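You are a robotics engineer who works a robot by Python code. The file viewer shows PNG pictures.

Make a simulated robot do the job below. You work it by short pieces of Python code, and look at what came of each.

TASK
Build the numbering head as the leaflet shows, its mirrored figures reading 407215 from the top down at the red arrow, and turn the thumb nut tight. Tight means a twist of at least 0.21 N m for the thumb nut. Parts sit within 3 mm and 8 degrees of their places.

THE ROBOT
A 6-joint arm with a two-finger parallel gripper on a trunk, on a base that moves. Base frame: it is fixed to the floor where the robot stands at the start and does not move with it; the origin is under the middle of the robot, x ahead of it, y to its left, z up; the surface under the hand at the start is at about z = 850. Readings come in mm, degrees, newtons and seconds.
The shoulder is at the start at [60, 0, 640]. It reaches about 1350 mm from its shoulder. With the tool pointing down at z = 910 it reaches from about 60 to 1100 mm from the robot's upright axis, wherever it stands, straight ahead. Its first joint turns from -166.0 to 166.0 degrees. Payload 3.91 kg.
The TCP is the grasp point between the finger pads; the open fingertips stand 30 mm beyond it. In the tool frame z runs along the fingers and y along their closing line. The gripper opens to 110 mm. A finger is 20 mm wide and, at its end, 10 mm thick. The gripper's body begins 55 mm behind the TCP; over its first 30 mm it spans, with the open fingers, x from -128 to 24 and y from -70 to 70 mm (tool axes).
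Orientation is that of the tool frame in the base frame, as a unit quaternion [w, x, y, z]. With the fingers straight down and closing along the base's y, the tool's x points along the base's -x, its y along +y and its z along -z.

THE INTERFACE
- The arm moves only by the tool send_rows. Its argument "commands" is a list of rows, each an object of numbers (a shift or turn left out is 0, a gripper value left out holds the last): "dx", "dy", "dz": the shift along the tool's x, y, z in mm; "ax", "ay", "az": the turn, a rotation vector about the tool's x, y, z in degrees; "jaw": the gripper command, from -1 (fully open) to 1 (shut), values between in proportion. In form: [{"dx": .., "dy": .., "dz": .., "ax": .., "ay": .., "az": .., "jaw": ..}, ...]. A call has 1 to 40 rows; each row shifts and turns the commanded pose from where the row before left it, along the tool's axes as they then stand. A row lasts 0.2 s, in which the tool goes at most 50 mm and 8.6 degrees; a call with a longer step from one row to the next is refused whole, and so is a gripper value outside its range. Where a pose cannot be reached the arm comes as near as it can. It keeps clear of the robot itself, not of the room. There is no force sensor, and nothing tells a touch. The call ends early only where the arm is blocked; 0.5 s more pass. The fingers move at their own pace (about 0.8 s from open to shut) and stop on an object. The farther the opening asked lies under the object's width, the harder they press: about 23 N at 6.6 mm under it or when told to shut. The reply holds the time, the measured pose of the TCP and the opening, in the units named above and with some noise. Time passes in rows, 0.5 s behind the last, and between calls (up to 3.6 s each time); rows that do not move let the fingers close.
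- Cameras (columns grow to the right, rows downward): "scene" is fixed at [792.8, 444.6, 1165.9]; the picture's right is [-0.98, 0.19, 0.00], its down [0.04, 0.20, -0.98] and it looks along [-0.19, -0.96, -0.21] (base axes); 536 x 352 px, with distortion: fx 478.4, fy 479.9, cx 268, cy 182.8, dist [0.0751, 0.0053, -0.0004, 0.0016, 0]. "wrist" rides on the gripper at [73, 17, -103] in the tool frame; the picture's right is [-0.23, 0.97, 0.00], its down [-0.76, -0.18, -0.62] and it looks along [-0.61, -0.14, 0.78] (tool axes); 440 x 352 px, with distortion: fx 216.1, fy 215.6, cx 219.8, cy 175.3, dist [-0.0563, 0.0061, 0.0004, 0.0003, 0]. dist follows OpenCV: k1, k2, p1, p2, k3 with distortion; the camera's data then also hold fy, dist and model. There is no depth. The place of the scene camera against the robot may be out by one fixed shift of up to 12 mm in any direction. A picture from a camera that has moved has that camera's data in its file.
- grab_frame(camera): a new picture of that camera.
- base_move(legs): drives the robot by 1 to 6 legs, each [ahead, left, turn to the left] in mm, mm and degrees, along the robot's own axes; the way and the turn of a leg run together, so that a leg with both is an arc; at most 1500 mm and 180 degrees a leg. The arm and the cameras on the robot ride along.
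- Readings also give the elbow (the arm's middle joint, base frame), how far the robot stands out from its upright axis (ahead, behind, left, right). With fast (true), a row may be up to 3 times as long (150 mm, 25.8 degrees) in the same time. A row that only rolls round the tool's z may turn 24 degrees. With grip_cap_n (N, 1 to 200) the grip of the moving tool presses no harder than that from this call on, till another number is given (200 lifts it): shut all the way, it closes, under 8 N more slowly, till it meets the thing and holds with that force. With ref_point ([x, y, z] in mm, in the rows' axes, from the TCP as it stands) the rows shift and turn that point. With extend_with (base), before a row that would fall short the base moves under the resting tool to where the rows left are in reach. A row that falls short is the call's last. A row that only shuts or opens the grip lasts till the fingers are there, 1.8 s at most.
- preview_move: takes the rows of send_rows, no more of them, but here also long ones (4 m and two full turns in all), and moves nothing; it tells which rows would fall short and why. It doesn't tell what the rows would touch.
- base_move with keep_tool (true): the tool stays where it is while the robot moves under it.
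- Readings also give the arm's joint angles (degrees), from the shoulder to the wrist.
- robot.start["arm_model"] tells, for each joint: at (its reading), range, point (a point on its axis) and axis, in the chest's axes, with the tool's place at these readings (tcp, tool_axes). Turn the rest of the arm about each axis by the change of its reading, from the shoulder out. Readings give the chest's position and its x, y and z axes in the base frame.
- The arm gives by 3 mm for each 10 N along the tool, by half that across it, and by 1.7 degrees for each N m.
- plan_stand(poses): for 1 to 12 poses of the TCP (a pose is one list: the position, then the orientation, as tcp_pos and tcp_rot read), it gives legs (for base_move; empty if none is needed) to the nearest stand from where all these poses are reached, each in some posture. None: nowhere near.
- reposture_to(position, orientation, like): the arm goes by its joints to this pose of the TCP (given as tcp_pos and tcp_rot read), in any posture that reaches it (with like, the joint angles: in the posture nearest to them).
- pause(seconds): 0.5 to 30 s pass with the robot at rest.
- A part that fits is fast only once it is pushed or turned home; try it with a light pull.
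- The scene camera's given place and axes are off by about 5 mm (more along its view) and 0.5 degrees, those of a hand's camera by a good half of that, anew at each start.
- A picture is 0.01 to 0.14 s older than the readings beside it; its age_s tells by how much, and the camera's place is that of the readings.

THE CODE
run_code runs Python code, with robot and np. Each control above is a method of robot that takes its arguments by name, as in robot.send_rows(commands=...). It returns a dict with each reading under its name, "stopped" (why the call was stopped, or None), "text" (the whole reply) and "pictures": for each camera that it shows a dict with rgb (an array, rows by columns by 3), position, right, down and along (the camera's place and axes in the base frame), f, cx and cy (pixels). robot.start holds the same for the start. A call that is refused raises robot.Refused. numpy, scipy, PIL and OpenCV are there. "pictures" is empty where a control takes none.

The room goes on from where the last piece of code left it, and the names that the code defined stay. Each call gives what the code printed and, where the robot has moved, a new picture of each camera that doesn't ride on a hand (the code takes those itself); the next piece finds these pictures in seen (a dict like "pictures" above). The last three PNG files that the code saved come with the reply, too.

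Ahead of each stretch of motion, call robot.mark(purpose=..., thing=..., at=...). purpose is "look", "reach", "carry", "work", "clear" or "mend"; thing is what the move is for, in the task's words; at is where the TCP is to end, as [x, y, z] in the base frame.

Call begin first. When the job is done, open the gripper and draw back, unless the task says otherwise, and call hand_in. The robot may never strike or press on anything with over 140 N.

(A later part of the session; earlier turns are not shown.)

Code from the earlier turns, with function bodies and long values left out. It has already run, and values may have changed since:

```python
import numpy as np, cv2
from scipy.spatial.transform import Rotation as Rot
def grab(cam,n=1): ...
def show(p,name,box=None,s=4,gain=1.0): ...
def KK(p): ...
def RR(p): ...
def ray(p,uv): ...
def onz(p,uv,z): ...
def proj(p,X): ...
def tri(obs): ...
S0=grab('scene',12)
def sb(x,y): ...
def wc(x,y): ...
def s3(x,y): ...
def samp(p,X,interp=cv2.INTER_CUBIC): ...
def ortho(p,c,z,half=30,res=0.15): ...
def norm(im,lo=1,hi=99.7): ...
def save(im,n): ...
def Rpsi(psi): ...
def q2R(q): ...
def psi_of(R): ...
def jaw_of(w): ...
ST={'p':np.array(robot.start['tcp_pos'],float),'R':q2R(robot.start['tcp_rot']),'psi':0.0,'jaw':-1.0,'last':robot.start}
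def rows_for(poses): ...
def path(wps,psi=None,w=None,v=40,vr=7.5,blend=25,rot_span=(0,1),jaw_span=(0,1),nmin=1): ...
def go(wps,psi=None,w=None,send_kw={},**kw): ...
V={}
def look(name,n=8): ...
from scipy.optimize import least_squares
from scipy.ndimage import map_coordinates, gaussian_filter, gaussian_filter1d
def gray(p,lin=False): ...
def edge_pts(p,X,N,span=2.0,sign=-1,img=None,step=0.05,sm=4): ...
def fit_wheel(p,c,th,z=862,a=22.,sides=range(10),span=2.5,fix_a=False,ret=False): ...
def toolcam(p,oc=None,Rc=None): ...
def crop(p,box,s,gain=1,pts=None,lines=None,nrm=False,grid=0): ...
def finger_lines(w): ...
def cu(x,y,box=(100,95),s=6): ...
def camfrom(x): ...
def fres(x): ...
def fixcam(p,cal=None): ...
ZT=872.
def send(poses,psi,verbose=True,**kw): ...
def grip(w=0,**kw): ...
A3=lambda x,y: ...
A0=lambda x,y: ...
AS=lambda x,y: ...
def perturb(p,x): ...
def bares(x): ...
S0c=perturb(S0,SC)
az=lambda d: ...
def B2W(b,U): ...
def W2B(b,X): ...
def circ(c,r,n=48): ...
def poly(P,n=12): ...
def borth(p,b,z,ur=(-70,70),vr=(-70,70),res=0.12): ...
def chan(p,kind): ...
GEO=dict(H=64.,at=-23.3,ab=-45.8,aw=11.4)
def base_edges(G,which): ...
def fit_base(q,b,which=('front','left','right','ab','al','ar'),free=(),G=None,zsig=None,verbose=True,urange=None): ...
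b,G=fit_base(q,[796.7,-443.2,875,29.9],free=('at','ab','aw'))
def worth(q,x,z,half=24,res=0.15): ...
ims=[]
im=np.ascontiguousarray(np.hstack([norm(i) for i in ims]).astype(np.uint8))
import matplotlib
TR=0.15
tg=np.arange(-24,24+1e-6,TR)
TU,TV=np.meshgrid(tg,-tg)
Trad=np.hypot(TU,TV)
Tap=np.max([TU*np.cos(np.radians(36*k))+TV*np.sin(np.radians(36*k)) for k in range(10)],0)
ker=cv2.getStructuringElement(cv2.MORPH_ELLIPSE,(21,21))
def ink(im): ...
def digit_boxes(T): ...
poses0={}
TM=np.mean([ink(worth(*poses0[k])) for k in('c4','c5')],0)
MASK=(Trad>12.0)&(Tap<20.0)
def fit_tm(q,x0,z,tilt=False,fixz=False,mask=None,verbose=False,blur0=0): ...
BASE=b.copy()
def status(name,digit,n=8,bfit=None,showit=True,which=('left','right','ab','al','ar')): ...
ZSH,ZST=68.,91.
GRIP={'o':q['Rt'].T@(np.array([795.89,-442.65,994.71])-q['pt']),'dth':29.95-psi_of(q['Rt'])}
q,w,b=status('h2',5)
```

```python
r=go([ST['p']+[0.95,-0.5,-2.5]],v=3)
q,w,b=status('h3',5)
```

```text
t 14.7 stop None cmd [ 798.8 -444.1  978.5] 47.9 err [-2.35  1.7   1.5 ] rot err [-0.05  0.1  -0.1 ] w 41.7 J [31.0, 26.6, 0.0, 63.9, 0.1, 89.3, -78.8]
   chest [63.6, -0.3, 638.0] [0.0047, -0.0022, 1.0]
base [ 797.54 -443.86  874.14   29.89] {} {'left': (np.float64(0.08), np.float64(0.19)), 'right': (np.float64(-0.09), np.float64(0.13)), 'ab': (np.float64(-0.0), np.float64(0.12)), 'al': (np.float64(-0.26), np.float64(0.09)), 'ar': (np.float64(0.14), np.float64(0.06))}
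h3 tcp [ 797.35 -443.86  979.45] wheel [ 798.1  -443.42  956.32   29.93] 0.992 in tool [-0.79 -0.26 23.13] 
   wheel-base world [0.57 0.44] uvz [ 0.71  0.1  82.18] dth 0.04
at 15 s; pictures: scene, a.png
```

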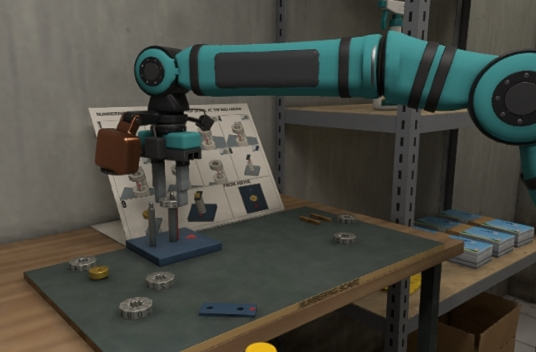

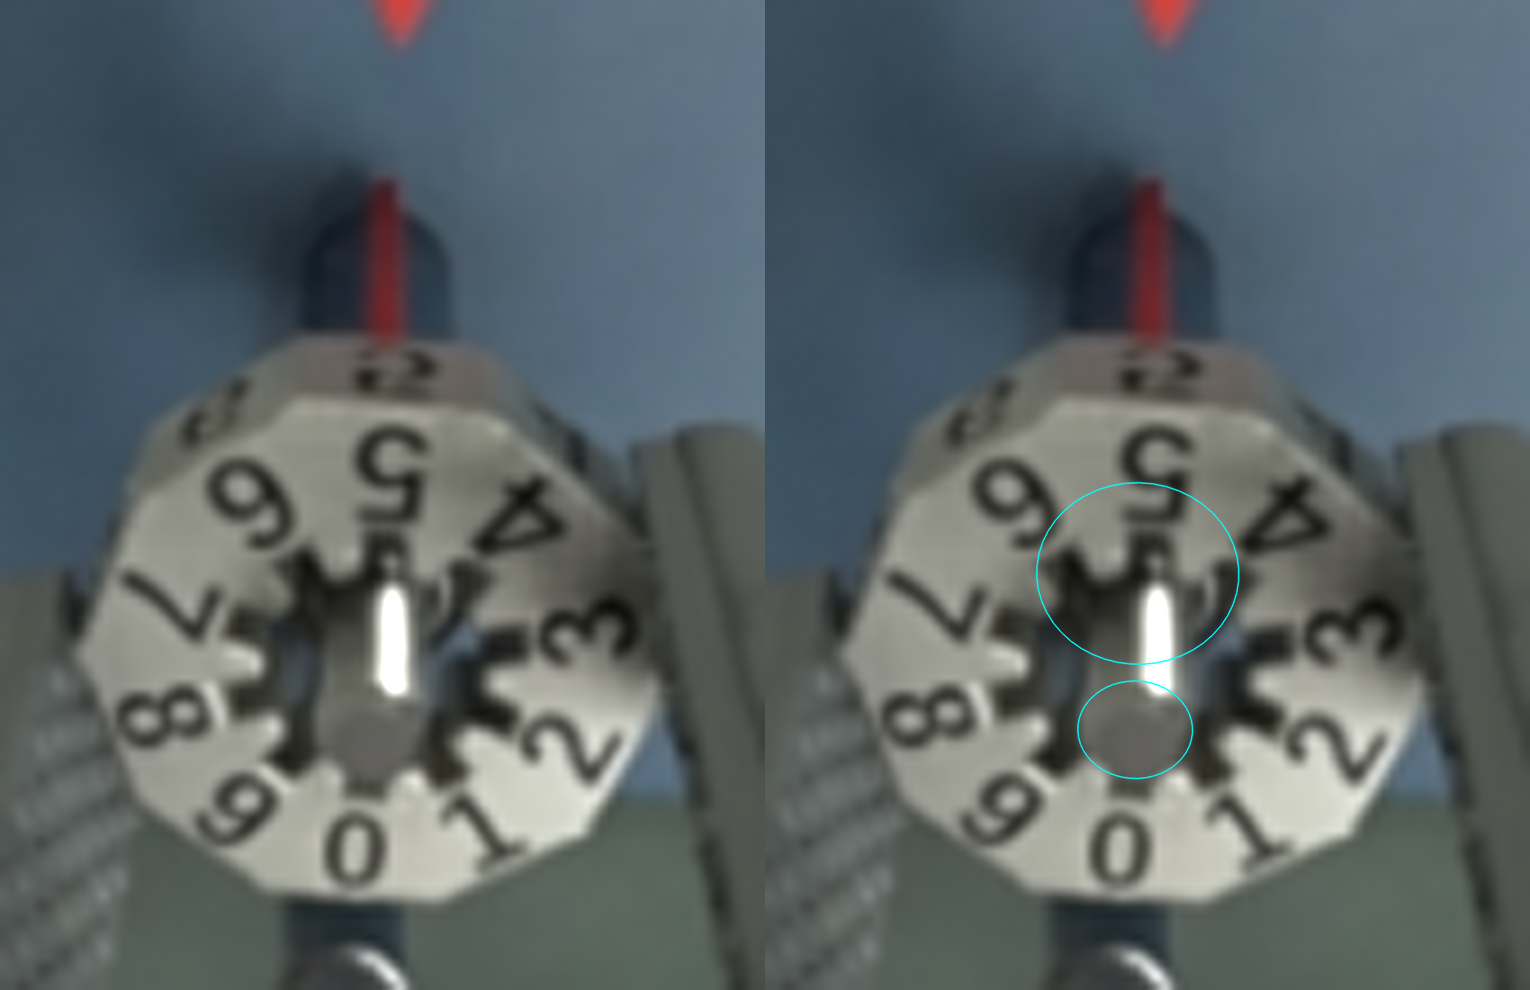

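```python
r=go([ST['p']+[-0.4,-0.35,-2],ST['p']+[-0.4,-0.35,-7]],v=2.5,blend=1)
q,w,b=status('h4',5)
```

```text
t 15.9 stop None cmd [ 798.4 -444.4  971.5] 47.9 err [-1.55  0.55  1.4 ] rot err [-0.05  0.1  -0.1 ] w 41.7 J [31.0, 26.5, 0.0, 64.7, 0.0, 88.5, -78.8]
   chest [63.5, -0.3, 638.0] [0.0046, -0.0022, 1.0]
base [ 797.23 -444.26  874.05   29.65] {} {'left': (np.float64(0.07), np.float64(0.23)), 'right': (np.float64(-0.08), np.float64(0.14)), 'ab': (np.float64(-0.06), np.float64(0.14)), 'al': (np.float64(-0.21), np.float64(0.06)), 'ar': (np.float64(0.09), np.float64(0.05))}
h4 tcp [ 796.78 -444.55  972.67] wheel [ 797.48 -444.14  949.58   29.85] 0.975 in tool [-0.77 -0.25 23.09] 
   wheel-base world [0.25 0.12] uvz [ 2.700e-01 -2.000e-02  7.553e+01] dth 0.2
at 16 s; pictures: scene, a.png
```

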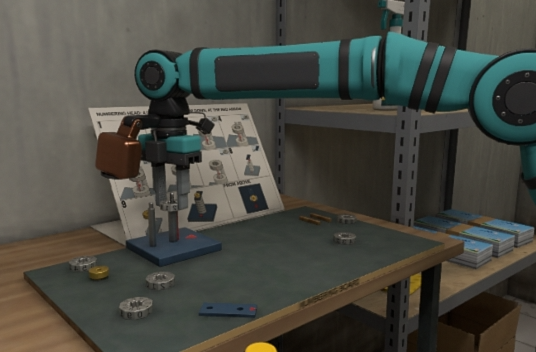

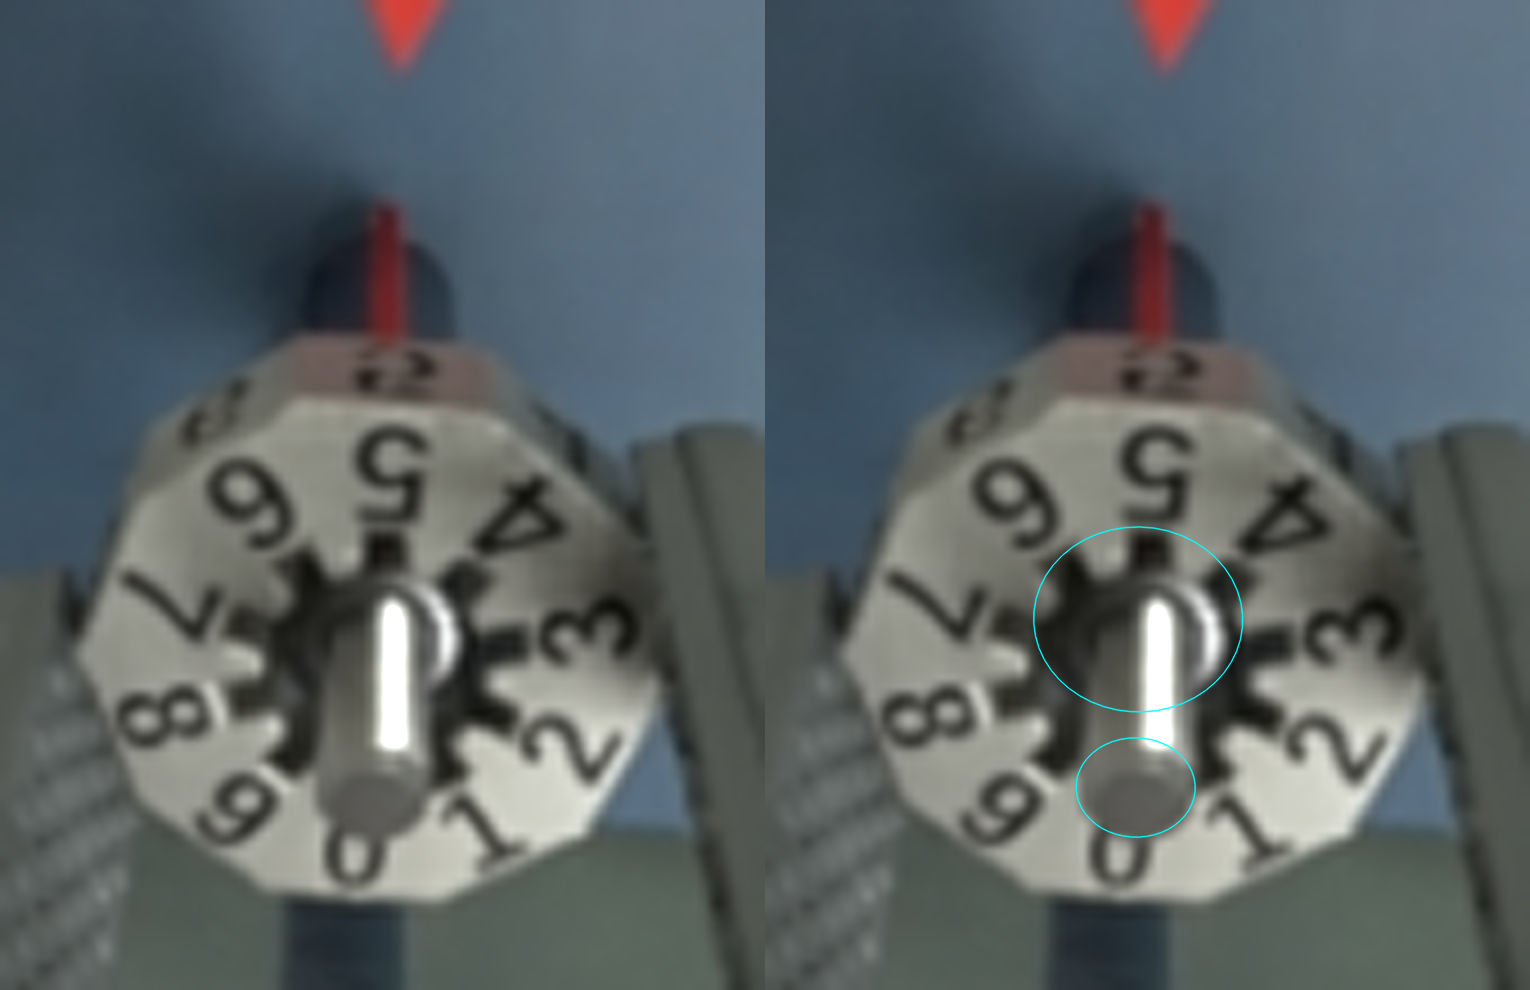

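```python
r=go([[ST['p'][0],ST['p'][1],914.5]],v=10)
p=look('h5',6); q=fixcam(p); print(q['pt'].round(2)); show(q,'b.png',None,3,1.3)
c=q['pt']+q['Rt']@GRIP['o']; print(fit_tm(q,(c[0],c[1],29.9),c[2],mask=MASK&(TU<5)))
save(crop(grab('scene',4),(110,130,250,270),8,1.6),'a.png')
```

```text
t 17.8 stop None cmd [ 798.4 -444.4  914.5] 47.9 err [-1.25  2.85  0.8 ] rot err [-0.15  0.06 -0.1 ] w 41.7 J [31.0, 26.4, 0.0, 70.9, 0.1, 82.4, -78.9]
   chest [63.6, -0.4, 638.0] [0.0047, -0.0023, 1.0]
[ 796.32 -442.23  914.24]
(array([ 797.15454638, -441.73677857,  890.85113347,   30.03177162,
          0.        ,    0.        ]), np.float32(0.98704785))
at 18 s; pictures: scene, b.png, a.png
```

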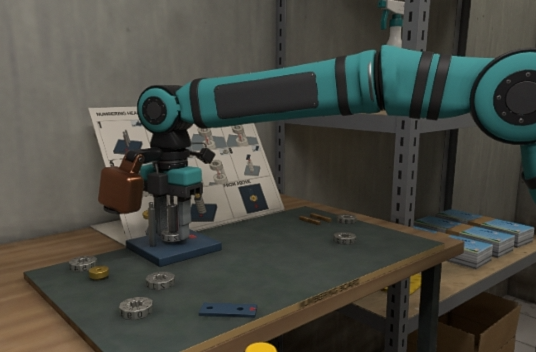

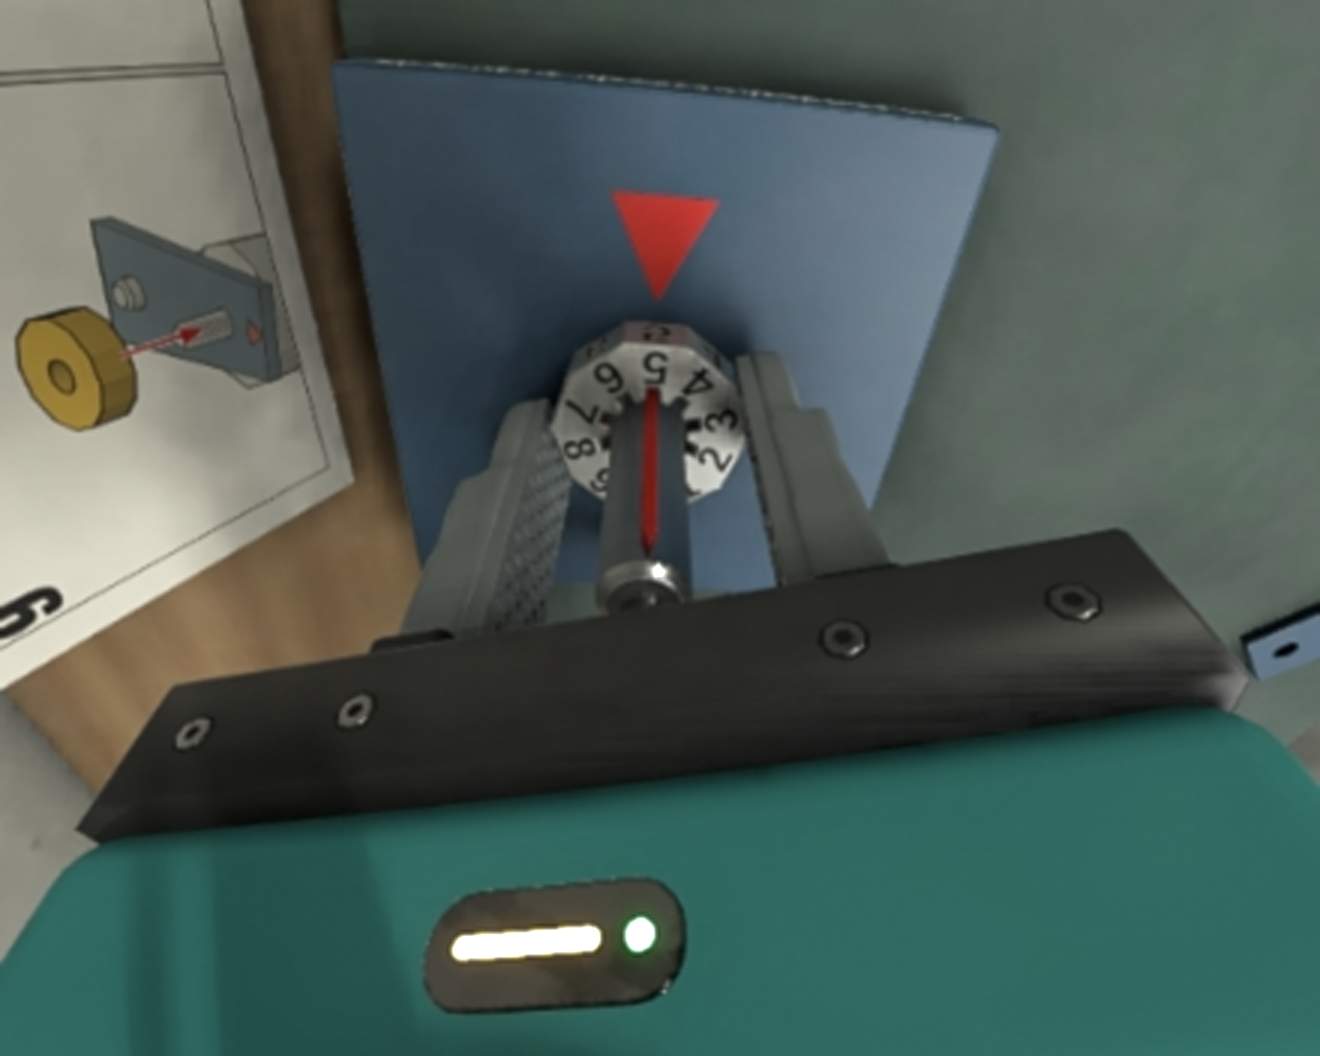

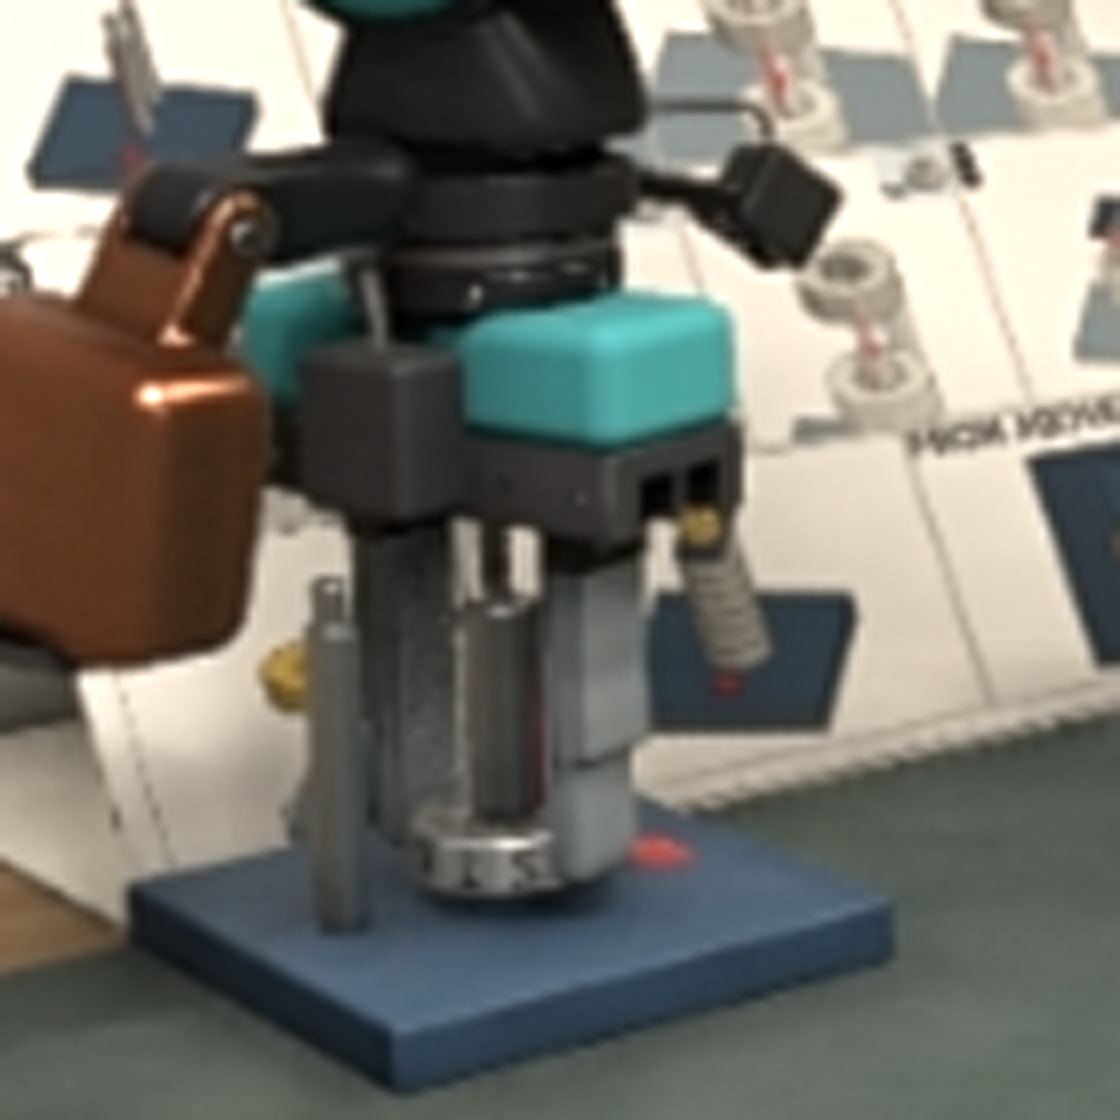

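```python
def release(w=58,thing='figure wheel',top=1010):
    robot.mark(purpose='clear',thing=thing,at=[float(ST['p'][0]),float(ST['p'][1]),top])
    return grip(w)
release(56,'first figure wheel (5)')
p=look('h6',6); q=fixcam(p); c=q['pt']+q['Rt']@GRIP['o']; print(fit_tm(q,(c[0],c[1],29.9),886,mask=MASK&(TU<5))); fit_base(q,BASE,zsig=1.0,which=('left','right','ab','al','ar'))
WP={'A':[413.4,-553.8,101.1],'B':[465,-426.9,-40.6],'D':[815.3,-284,29.],'E':[845.1,-197.1,106.8],'F':[942,-380,-74.]}
def psi_pick(k,d,off=162): return (WP[k][2]+36*d-off+180)%360-180
robot.mark(purpose='reach',thing='second figure wheel (1)',at=[845,-197,894])
x,y,_=WP['E']
r=go([[ST['p'][0],ST['p'][1],1035],[x-3,y-15,1000],[x+1.5,y-0.5,925]],psi=psi_pick('E',1),w=60,blend=35,rot_span=(0.22,0.95))
def atwheel(name,k,d):
    p=look(name,6); q=fixcam(p); x,e=fit_wheel(q,WP[k][:2],WP[k][2],z=871,a=20.8,span=4)
    res=[fit_tm(q,(x[0],x[1],x[2]+36*j),871,fixz=True) for j in((0,) if FAST else range(10))]
    j=int(np.argmax([r[1] for r in res])); w,sc=fit_tm(q,res[j][0][[0,1,3]],871)
    print(name,'tcp',q['pt'].round(2),round(psi_of(q['Rt']),2),'wheel',w[:4].round(2),round(sc,3),'j',j,'edge',x.round(2),round(e,2))
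    WP[k]=[w[0],w[1],w[3]]; show(p,'a.png',None,3,1.3); return q,w
FAST=False
q,w=atwheel('e1','E',1)
```

```text
t 18.3 stop None cmd [ 798.4 -444.4  914.5] 47.9 err [-1.75  1.25  0.5 ] rot err [-0.05  0.1  -0.1 ] w 55.8 J [31.0, 26.4, 0.0, 71.0, 0.1, 82.4, -78.9]
   chest [63.5, -0.3, 638.0] [0.0046, -0.0022, 1.0]
(array([ 796.97845712, -442.86902468,  885.80833058,   29.85867836,
          0.        ,    0.        ]), np.float32(0.9904786))
base [ 797.31 -443.    873.24   29.85] {} {'left': (np.float64(0.09), np.float64(0.27)), 'right': (np.float64(-0.17), np.float64(0.25)), 'ab': (np.float64(-0.03), np.float64(0.13)), 'al': (np.float64(-0.35), np.float64(0.07)), 'ar': (np.float64(0.16), np.float64(0.04))}
t 21.8 stop None cmd [ 846.6 -197.6  925. ] -19.2 err [-1.2  2.3 -0.1] rot err [-0.11  0.02  0.2 ] w 58.7 J [14.0, 21.1, 0.0, 78.1, -0.1, 80.6, 5.0]
   chest [64.1, -0.9, 639.5] [0.0047, -0.0009, 1.0]
e1 tcp [ 844.05 -196.2   923.4 ] -19.13 wheel [ 847.14 -196.93  869.97  106.33] 0.953 j 0 edge [ 846.45 -196.54  106.2    20.69] 0.09
at 22 s; pictures: scene, a.png
```

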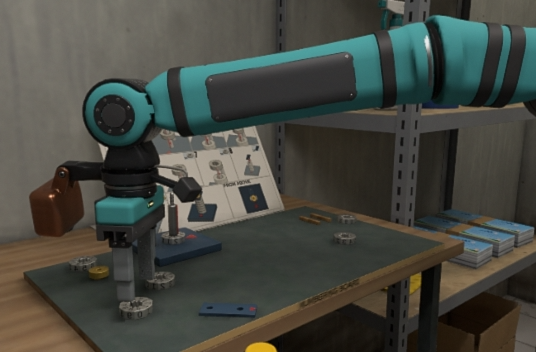

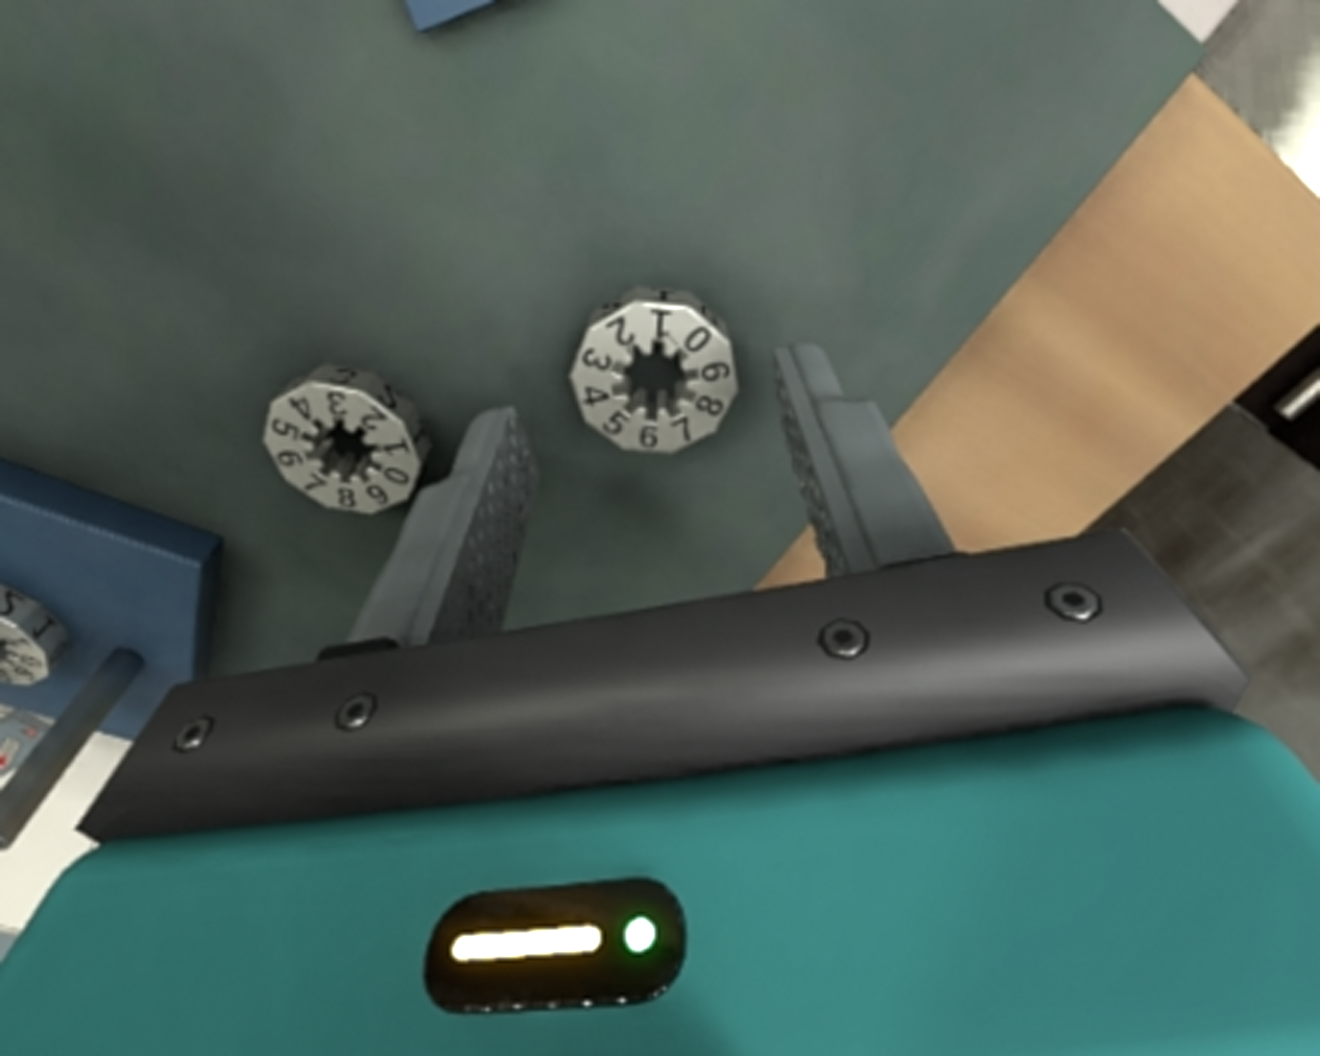

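```python
def pick_wheel(q,w,d,name,off=162,depth=23.0):
    tgt=np.array([w[0],w[1],w[2]+depth]); dp=tgt-q['pt']
    psi=ST['psi']+((w[3]+36*d-off-psi_of(q['Rt'])+180)%360-180)
    e=ST['p']+dp
    go([[e[0],e[1],e[2]+12],e],psi=psi,w=54,v=12,blend=8,rot_span=(0,0.7))
    p=look(name+'o',2); q2=fixcam(p); w2,sc=fit_tm(q2,w[[0,1,3]],w[2]); o=q2['Rt'].T@(w2[:3]-q2['pt'])
    print('before closing: in tool',o.round(2),round(sc,3),'turn',round((w2[3]+36*d-off-psi_of(q2['Rt'])+180)%360-180,2))
    if sc<0.85 or abs(o[0])>3 or abs(o[1])>3.5 or not 20.5<o[2]<25: show(p,'a.png',None,3,1.3); print('NOT CLOSED'); return False
    grip(0); return inhand(name,w2)
def inhand(name,w2):
    p=look(name,4); q2=fixcam(p); w2,sc=fit_tm(q2,w2[[0,1,3]],w2[2],tilt=True)
    GRIP.update(o=q2['Rt'].T@(w2[:3]-q2['pt']),dth=w2[3]-psi_of(q2['Rt'])); print('held',GRIP['o'].round(2),round(GRIP['dth'],2),w2[4:].round(2),round(sc,3))
    show(p,'a.png',(100,60,350,230),5,1.5); return True
pick_wheel(q,w,1,'e2')
```

```text
t 23.1 stop None cmd [ 849.7 -198.3  894.6] -19.7 err [-2.08  2.03  1.33] rot err [0.06 0.34 0.29] w 53.5 J [14.0, 21.8, 0.0, 80.2, 0.0, 78.1, 5.5]
   chest [64.1, -0.9, 639.5] [0.0047, -0.0009, 1.0]
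before closing: in tool [-0.47 -0.14 23.82] 0.972 turn -0.03
t 24.0 stop None cmd [ 849.7 -198.3  894.6] -19.7 err [-2.18  2.03  1.03] rot err [ 0.11 -0.02  0.16] w 41.8 J [14.1, 21.7, 0.0, 80.4, 0.1, 77.7, 5.5]
   chest [64.1, -0.8, 639.5] [0.0046, -0.0009, 1.0]
held [-0.33 -0.23 23.48] 125.96 [-0.02  0.  ] 0.972
at 24 s; pictures: scene, a.png
```

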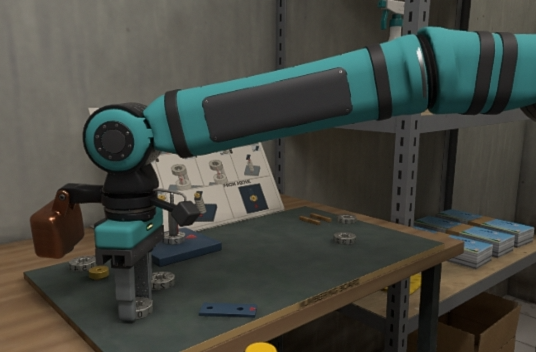

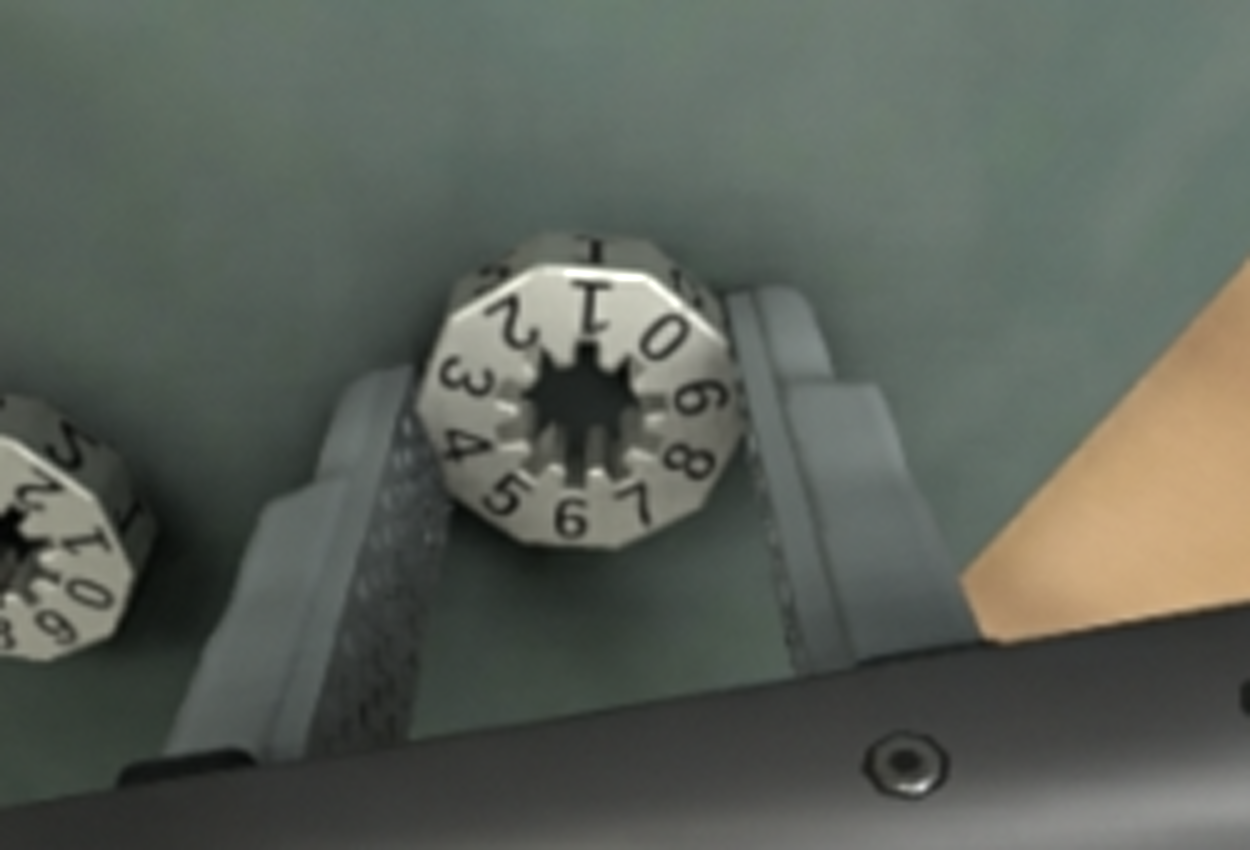

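```python
BASE=np.array([797.2,-443.6,874.,29.85])
CMD0=np.array([798.4,-444.4]); O0=np.array([-0.5,-0.25,23.1])   # command that centred a wheel held at O0
def carry(name,digit,thing,zend,via=None,psi=47.9,rot_span=(0.15,0.92)):
    robot.mark(purpose='carry',thing=thing,at=[797,-443.5,zend])
    c=CMD0-(Rpsi(psi)@(GRIP['o']-O0))[:2]; p0=ST['p']
    d=c-p0[:2]; d/=np.linalg.norm(d)
    wps=via if via is not None else [[p0[0]+5*d[0],p0[1]+5*d[1],1025]]
    go(wps+[[c[0],c[1],1016]],psi=psi,blend=80,rot_span=rot_span)
    q,w,b=status(name+'1',digit,n=4,showit=False)
    e=w[:2]-b[:2]
    if np.linalg.norm(e)>3 or abs((w[3]+36*digit-180-b[3]+180)%360-180)>3: print('CHECK'); show(q,'a.png',None,3); return None
    e=e*(0.6 if np.linalg.norm(e)>0.8 else 0)
    dz=(b[2]+83.5)-w[2]
    go([ST['p']+[-e[0],-e[1],-12],ST['p']+[-e[0],-e[1],dz]],v=11,blend=5)
    return status(name+'2',digit,n=6)
q,w,b=carry('i',1,'second figure wheel (1) onto the shaft',922)
```

```text
t 27.3 stop None cmd [ 798.5 -444.3 1016. ] 47.9 err [-1.33 -0.01  1.7 ] rot err [0.1  0.05 0.11] w 41.8 J [31.1, 27.1, 0.0, 59.2, 0.1, 93.5, -79.1]
   chest [63.8, -0.3, 638.9] [0.0047, -0.0023, 1.0]
base [ 795.24 -443.01  873.73   30.  ] {} {'left': (np.float64(0.07), np.float64(0.2)), 'right': (np.float64(-0.08), np.float64(0.1)), 'ab': (np.float64(0.01), np.float64(0.11)), 'al': (np.float64(-0.17), np.float64(0.12)), 'ar': (np.float64(0.11), np.float64(0.06))}
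i1 tcp [ 795.07 -444.07 1016.76] wheel [ 795.47 -443.92  993.32  173.98] 0.959 in tool [-0.32 -0.21 23.44] 
   wheel-base world [ 0.22 -0.91] uvz [ -0.26  -0.9  119.6 ] dth -0.02
t 28.8 stop None cmd [ 798.4 -443.7  979.9] 47.9 err [-0.39  1.04  1.3 ] rot err [0.1  0.05 0.11] w 41.8 J [31.0, 26.6, 0.0, 63.8, 0.1, 89.4, -79.0]
   chest [63.8, -0.2, 638.9] [0.0047, -0.0022, 1.0]
base [ 796.17 -443.84  874.22   29.75] {} {'left': (np.float64(0.1), np.float64(0.2)), 'right': (np.float64(-0.06), np.float64(0.14)), 'ab': (np.float64(-0.02), np.float64(0.1)), 'al': (np.float64(-0.25), np.float64(0.1)), 'ar': (np.float64(0.12), np.float64(0.06))}
i2 tcp [ 796.   -443.88  980.69] wheel [ 796.41 -443.74  957.22  173.84] 0.96 in tool [-0.34 -0.22 23.48] 
   wheel-base world [0.24 0.1 ] uvz [ 2.6e-01 -3.0e-02  8.3e+01] dth 0.09
at 29 s; pictures: scene, a.png
```

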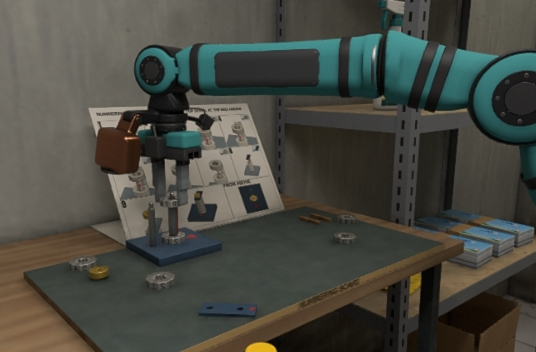

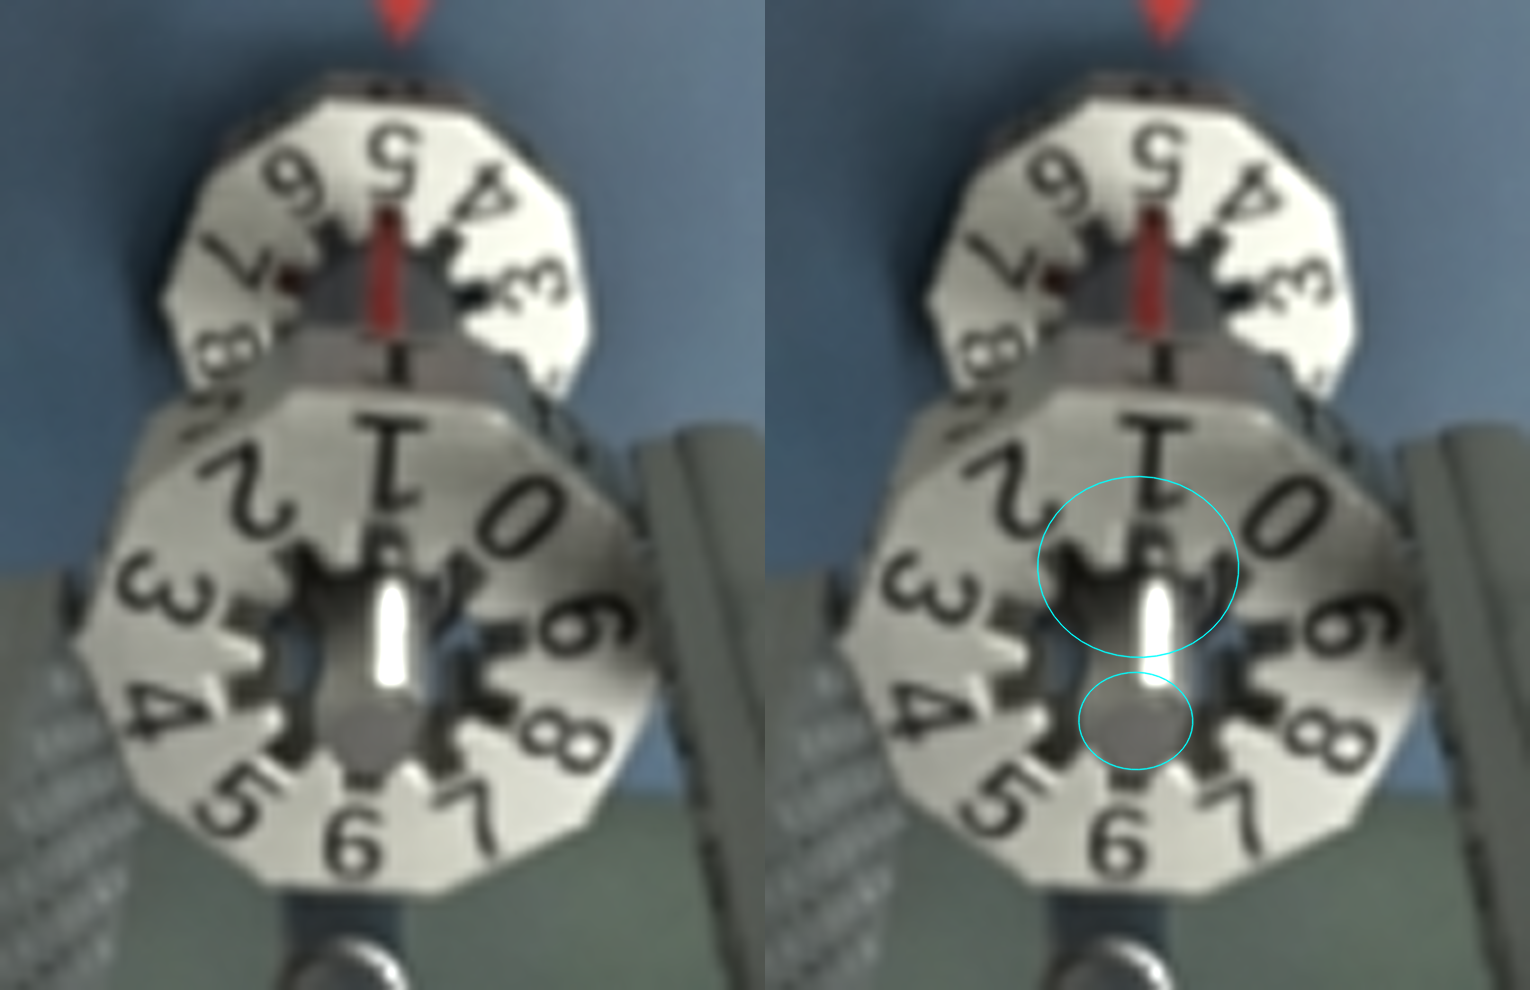

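```python
def insert(name,digit,n,w,b,corr=(0,0)):
    zrel=w[2]-b[2]; z0=ST['p'][2]; t0=ST['last']['chest axes'][2][0]
    seat=12.*n+0.3
    first=max(seat,72.5)
    go([ST['p']+[corr[0],corr[1],-2],ST['p']+[corr[0],corr[1],first-zrel]],v=3.5,blend=1)
    q,w,b=status(name+'3',digit,n=3)
    t1=ST['last']['chest axes'][2][0]
    if w[2]-b[2]>first+1.8 or t1<t0-0.00025: print('CAUGHT?'); return False
    if first>seat:
        go([ST['p']+[0,0,seat-(w[2]-b[2])]],v=11)
        GRIP['mask']=MASK&((TU*np.cos(np.radians(36*digit))+TV*np.sin(np.radians(36*digit)))>-5)
        q,w,b=status(name+'4',digit,n=3); GRIP['mask']=None
    return True
insert('i',1,2,w,b)
```

```text
t 30.1 stop None cmd [ 798.4 -443.7  969.4] 47.9 err [-1.39  1.14  1.8 ] rot err [0.   0.   0.11] w 41.8 J [31.0, 26.5, 0.0, 65.1, 0.1, 88.2, -79.0]
   chest [63.8, -0.2, 638.9] [0.0046, -0.0022, 1.0]
base [ 797.13 -443.17  874.37   29.75] {} {'left': (np.float64(0.09), np.float64(0.31)), 'right': (np.float64(-0.05), np.float64(0.16)), 'ab': (np.float64(-0.04), np.float64(0.1)), 'al': (np.float64(-0.22), np.float64(0.1)), 'ar': (np.float64(0.08), np.float64(0.05))}
i3 tcp [ 796.66 -443.26  970.77] wheel [ 797.02 -443.16  947.4   173.93] 0.915 in tool [-0.29 -0.21 23.37] 
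   wheel-base world [-0.11  0.01] uvz [-9.000e-02  7.000e-02  7.303e+01] dth 0.18
t 31.8 stop None cmd [ 798.4 -443.7  920.7] 47.9 err [-1.79  1.44  2.12] rot err [0.   0.   0.11] w 41.9 J [31.0, 26.4, 0.0, 70.2, 0.0, 83.1, -79.0]
   chest [63.7, -0.2, 638.9] [0.0046, -0.0022, 1.0]
base [ 797.34 -442.3   874.59   29.61] {} {'left': (np.float64(0.11), np.float64(0.33)), 'right': (np.float64(-0.06), np.float64(0.22)), 'ab': (np.float64(-0.05), np.float64(0.1)), 'al': (np.float64(-0.34), np.float64(0.1)), 'ar': (np.float64(0.08), np.float64(0.05))}
i4 tcp [ 796.44 -442.5   923.2 ] wheel [ 796.86 -442.34  899.7   174.03] 0.963 in tool [-0.37 -0.2  23.5 ] 
   wheel-base world [-0.48 -0.04] uvz [-0.43  0.2  25.11] dth 0.42
at 32 s; pictures: scene, a.png
```

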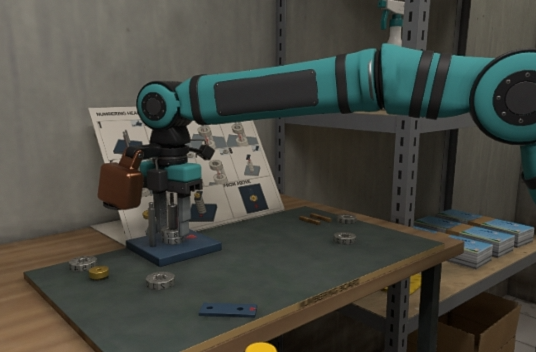

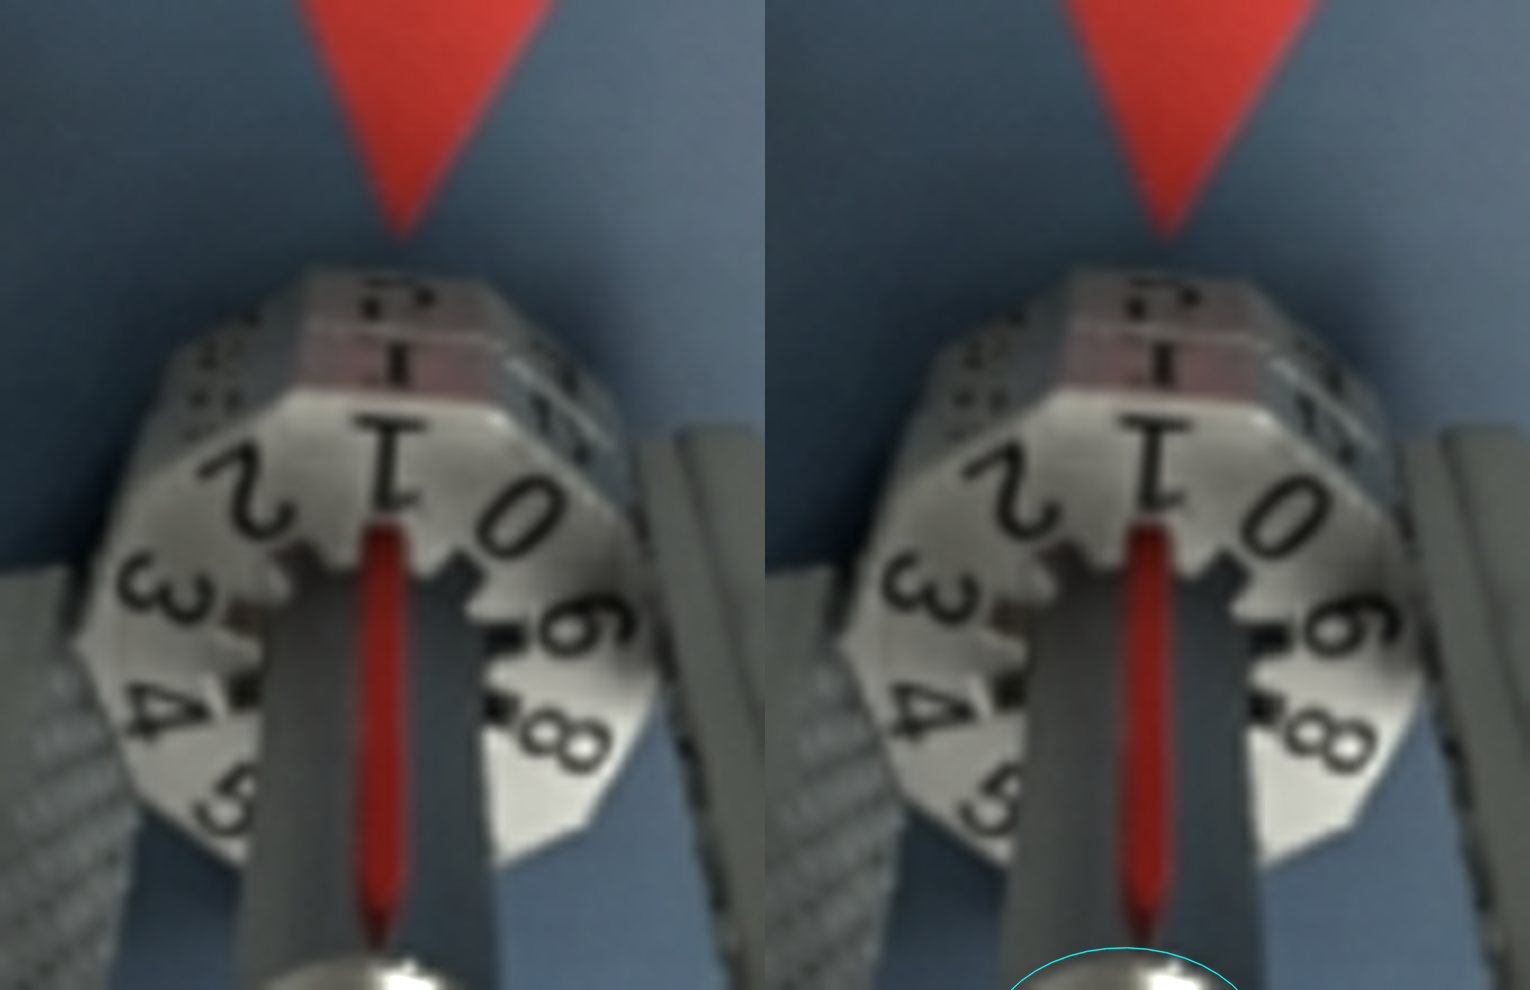

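```python
n2=np.array([0.5,-0.866,0]); n1=np.array([0.866,0.5,0])
for nm,uv,z in [('wall/table',s3(0,735),850),('wall/table',s3(280,682),850),('tbl corner',s3(1391,730),850),('tbl side',s3(900,592),850),('tbl side',s3(1170,665),850),('board',s3(1333,733),860),('board',s3(915,619),860),('leafBR',s3(852,630),850)]:
    X=onz(S0c,uv,z); print(nm,X.round(0),round(X@n1),round(X@n2))
wall=onz(S0c,s3(280,682),850)@n2
def onplane(p,uv,n,c):
    d=ray(p,uv)[0]; return p['position']+d*(c-p['position']@n)/(d@n)
for off in(20,60):
    Pb=onplane(S0c,s3(840,330),n2,wall-off); print('back post',Pb.round(0),round(Pb@n1))
    for uv in[(1185,400),(1215,400),(1262,400),(1200,345)]:
        Pf=onplane(S0c,s3(*uv),n1,Pb@n1); print(' front post',Pf.round(0))
for nm,a,b_ in [('TR',s3(741,311),None),('TL',s3(265,323),None)]:
    c=onz(S0c,s3(852,630),850)@n1 if nm=='TR' else onz(fixcam(V['h1']),s3(437,350),850)@n1
    X=onplane(S0c,a,n1,c); print(nm,X.round(0),round(X@n1),round(X@n2))
print(onz(fixcam(V['h1']),s3(437,350),850), BASE[:3]@n1,BASE[:3]@n2, np.array([413,-554,0])@n1,np.array([413,-554,0])@n2)
show(S0,'a.png',(260,0,536,352),4,1.5)
```

```text
wall/table [1122. -558.  850.] 693 1044
wall/table [ 967. -645.  850.] 515 1042
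tbl corner [ 224. -406.  850.] -9 464
tbl side [ 445. -844.  850.] -37 954
tbl side [ 301. -574.  850.] -26 648
board [ 282. -380.  860.] 54 470
board [ 469. -706.  860.] 53 846
leafBR [ 520. -717.  850.] 92 881
back post [ 494. -895. 1090.] -20
 front post [ 305. -568. 1055.]
 front post [ 293. -546. 1057.]
 front post [ 274. -514. 1060.]
 front post [ 300. -560. 1096.]
back post [ 506. -842. 1093.] 17
 front post [ 325. -528. 1059.]
 front post [ 313. -507. 1061.]
 front post [ 295. -476. 1064.]
 front post [ 320. -520. 1098.]
TR [ 595. -846. 1110.] 92 1030
TL [ 956. -621. 1110.] 517 1016
[ 883.90715712 -496.73107536  850.        ] 468.57520000000005 782.7576 80.65800000000002 686.264
at 32 s; pictures: a.png
```

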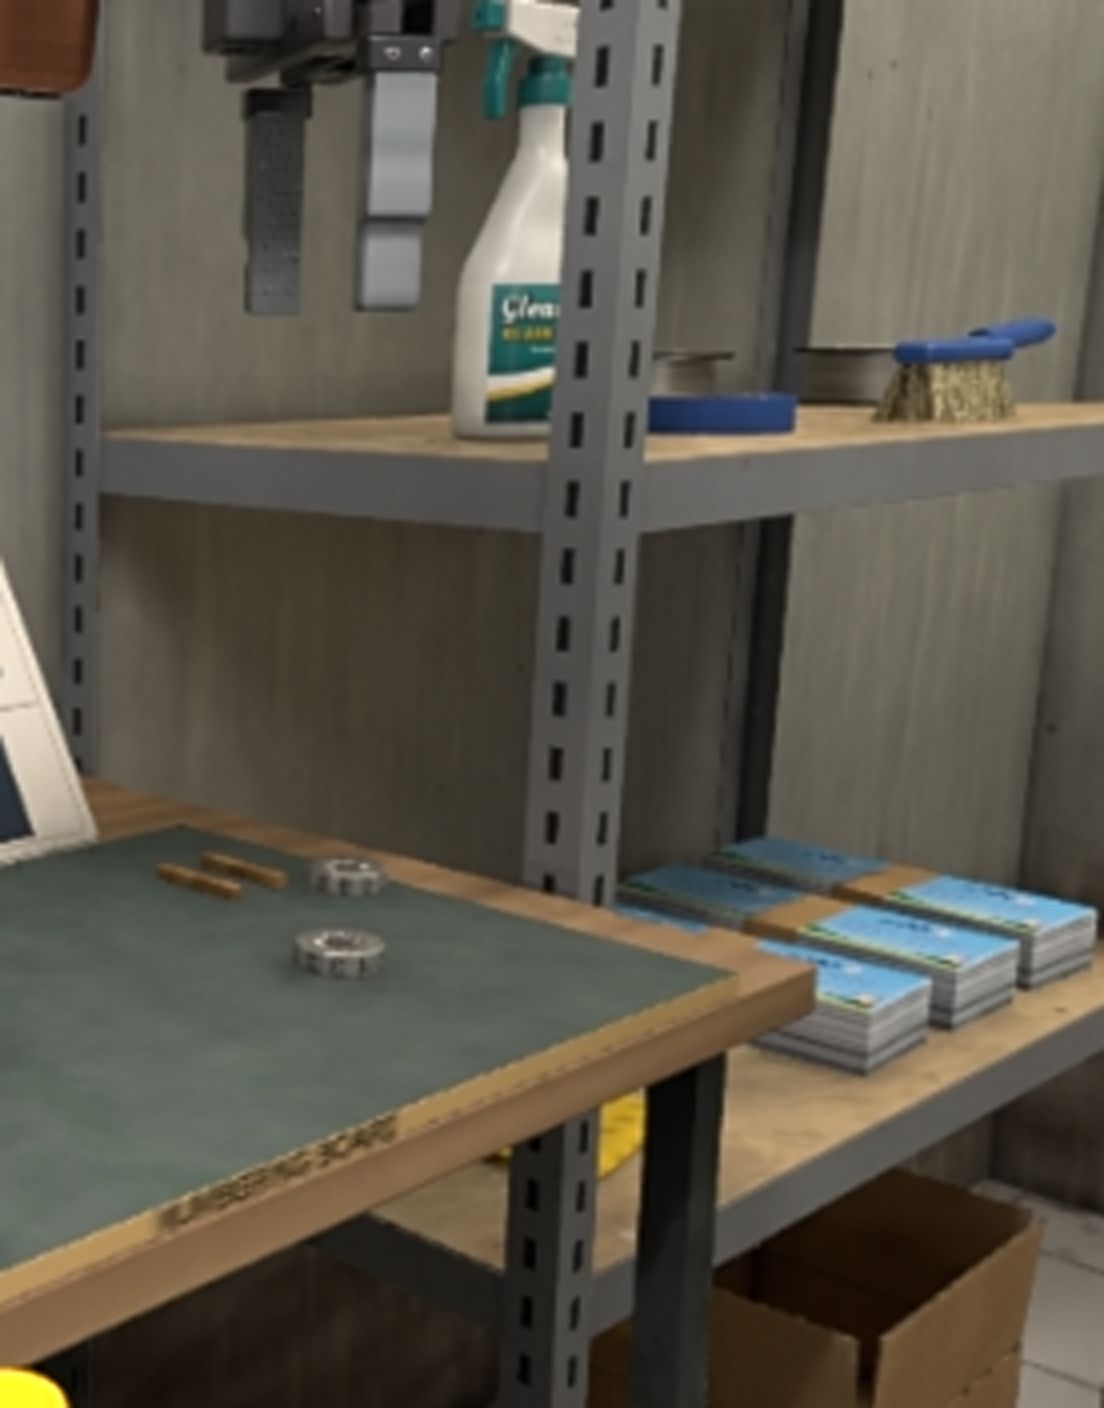

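```python
release(56,'second figure wheel (1)')
x,y,_=WP['B']; print(psi_pick('B',2))
robot.mark(purpose='reach',thing='third figure wheel (2)',at=[465,-427,894])
r=go([[ST['p'][0],ST['p'][1],1040],[x+25,y,1000],[x+1,y-0.5,925]],psi=psi_pick('B',2),w=60,blend=40,rot_span=(0.13,0.95),vr=8.4,v=45)
q,w=atwheel('b1','B',2)
```

```text
t 32.4 stop None cmd [ 798.4 -443.7  920.7] 47.9 err [0.01 2.44 1.42] rot err [0.01 0.26 0.15] w 55.8 J [31.0, 26.5, 0.0, 70.3, 0.0, 83.0, -79.0]
   chest [63.8, -0.2, 638.9] [0.0046, -0.0022, 1.0]
-130.6
t 38.7 stop None cmd [ 466.  -427.4  925. ] -130.6 err [-0.6  1.   0.4] rot err [ 0.05 -0.1   0.14] w 58.7 J [46.7, -0.1, 0.0, 105.4, 0.1, 74.6, 83.8]
   chest [61.6, -1.5, 638.8] [0.0023, -0.0015, 1.0]
b1 tcp [ 465.56 -428.12  925.78] -130.49 wheel [ 464.87 -428.3   871.2   -40.5 ] 0.972 j 0 edge [ 464.91 -428.16  -40.38   20.8 ] 0.11
at 39 s; pictures: scene, a.png
```

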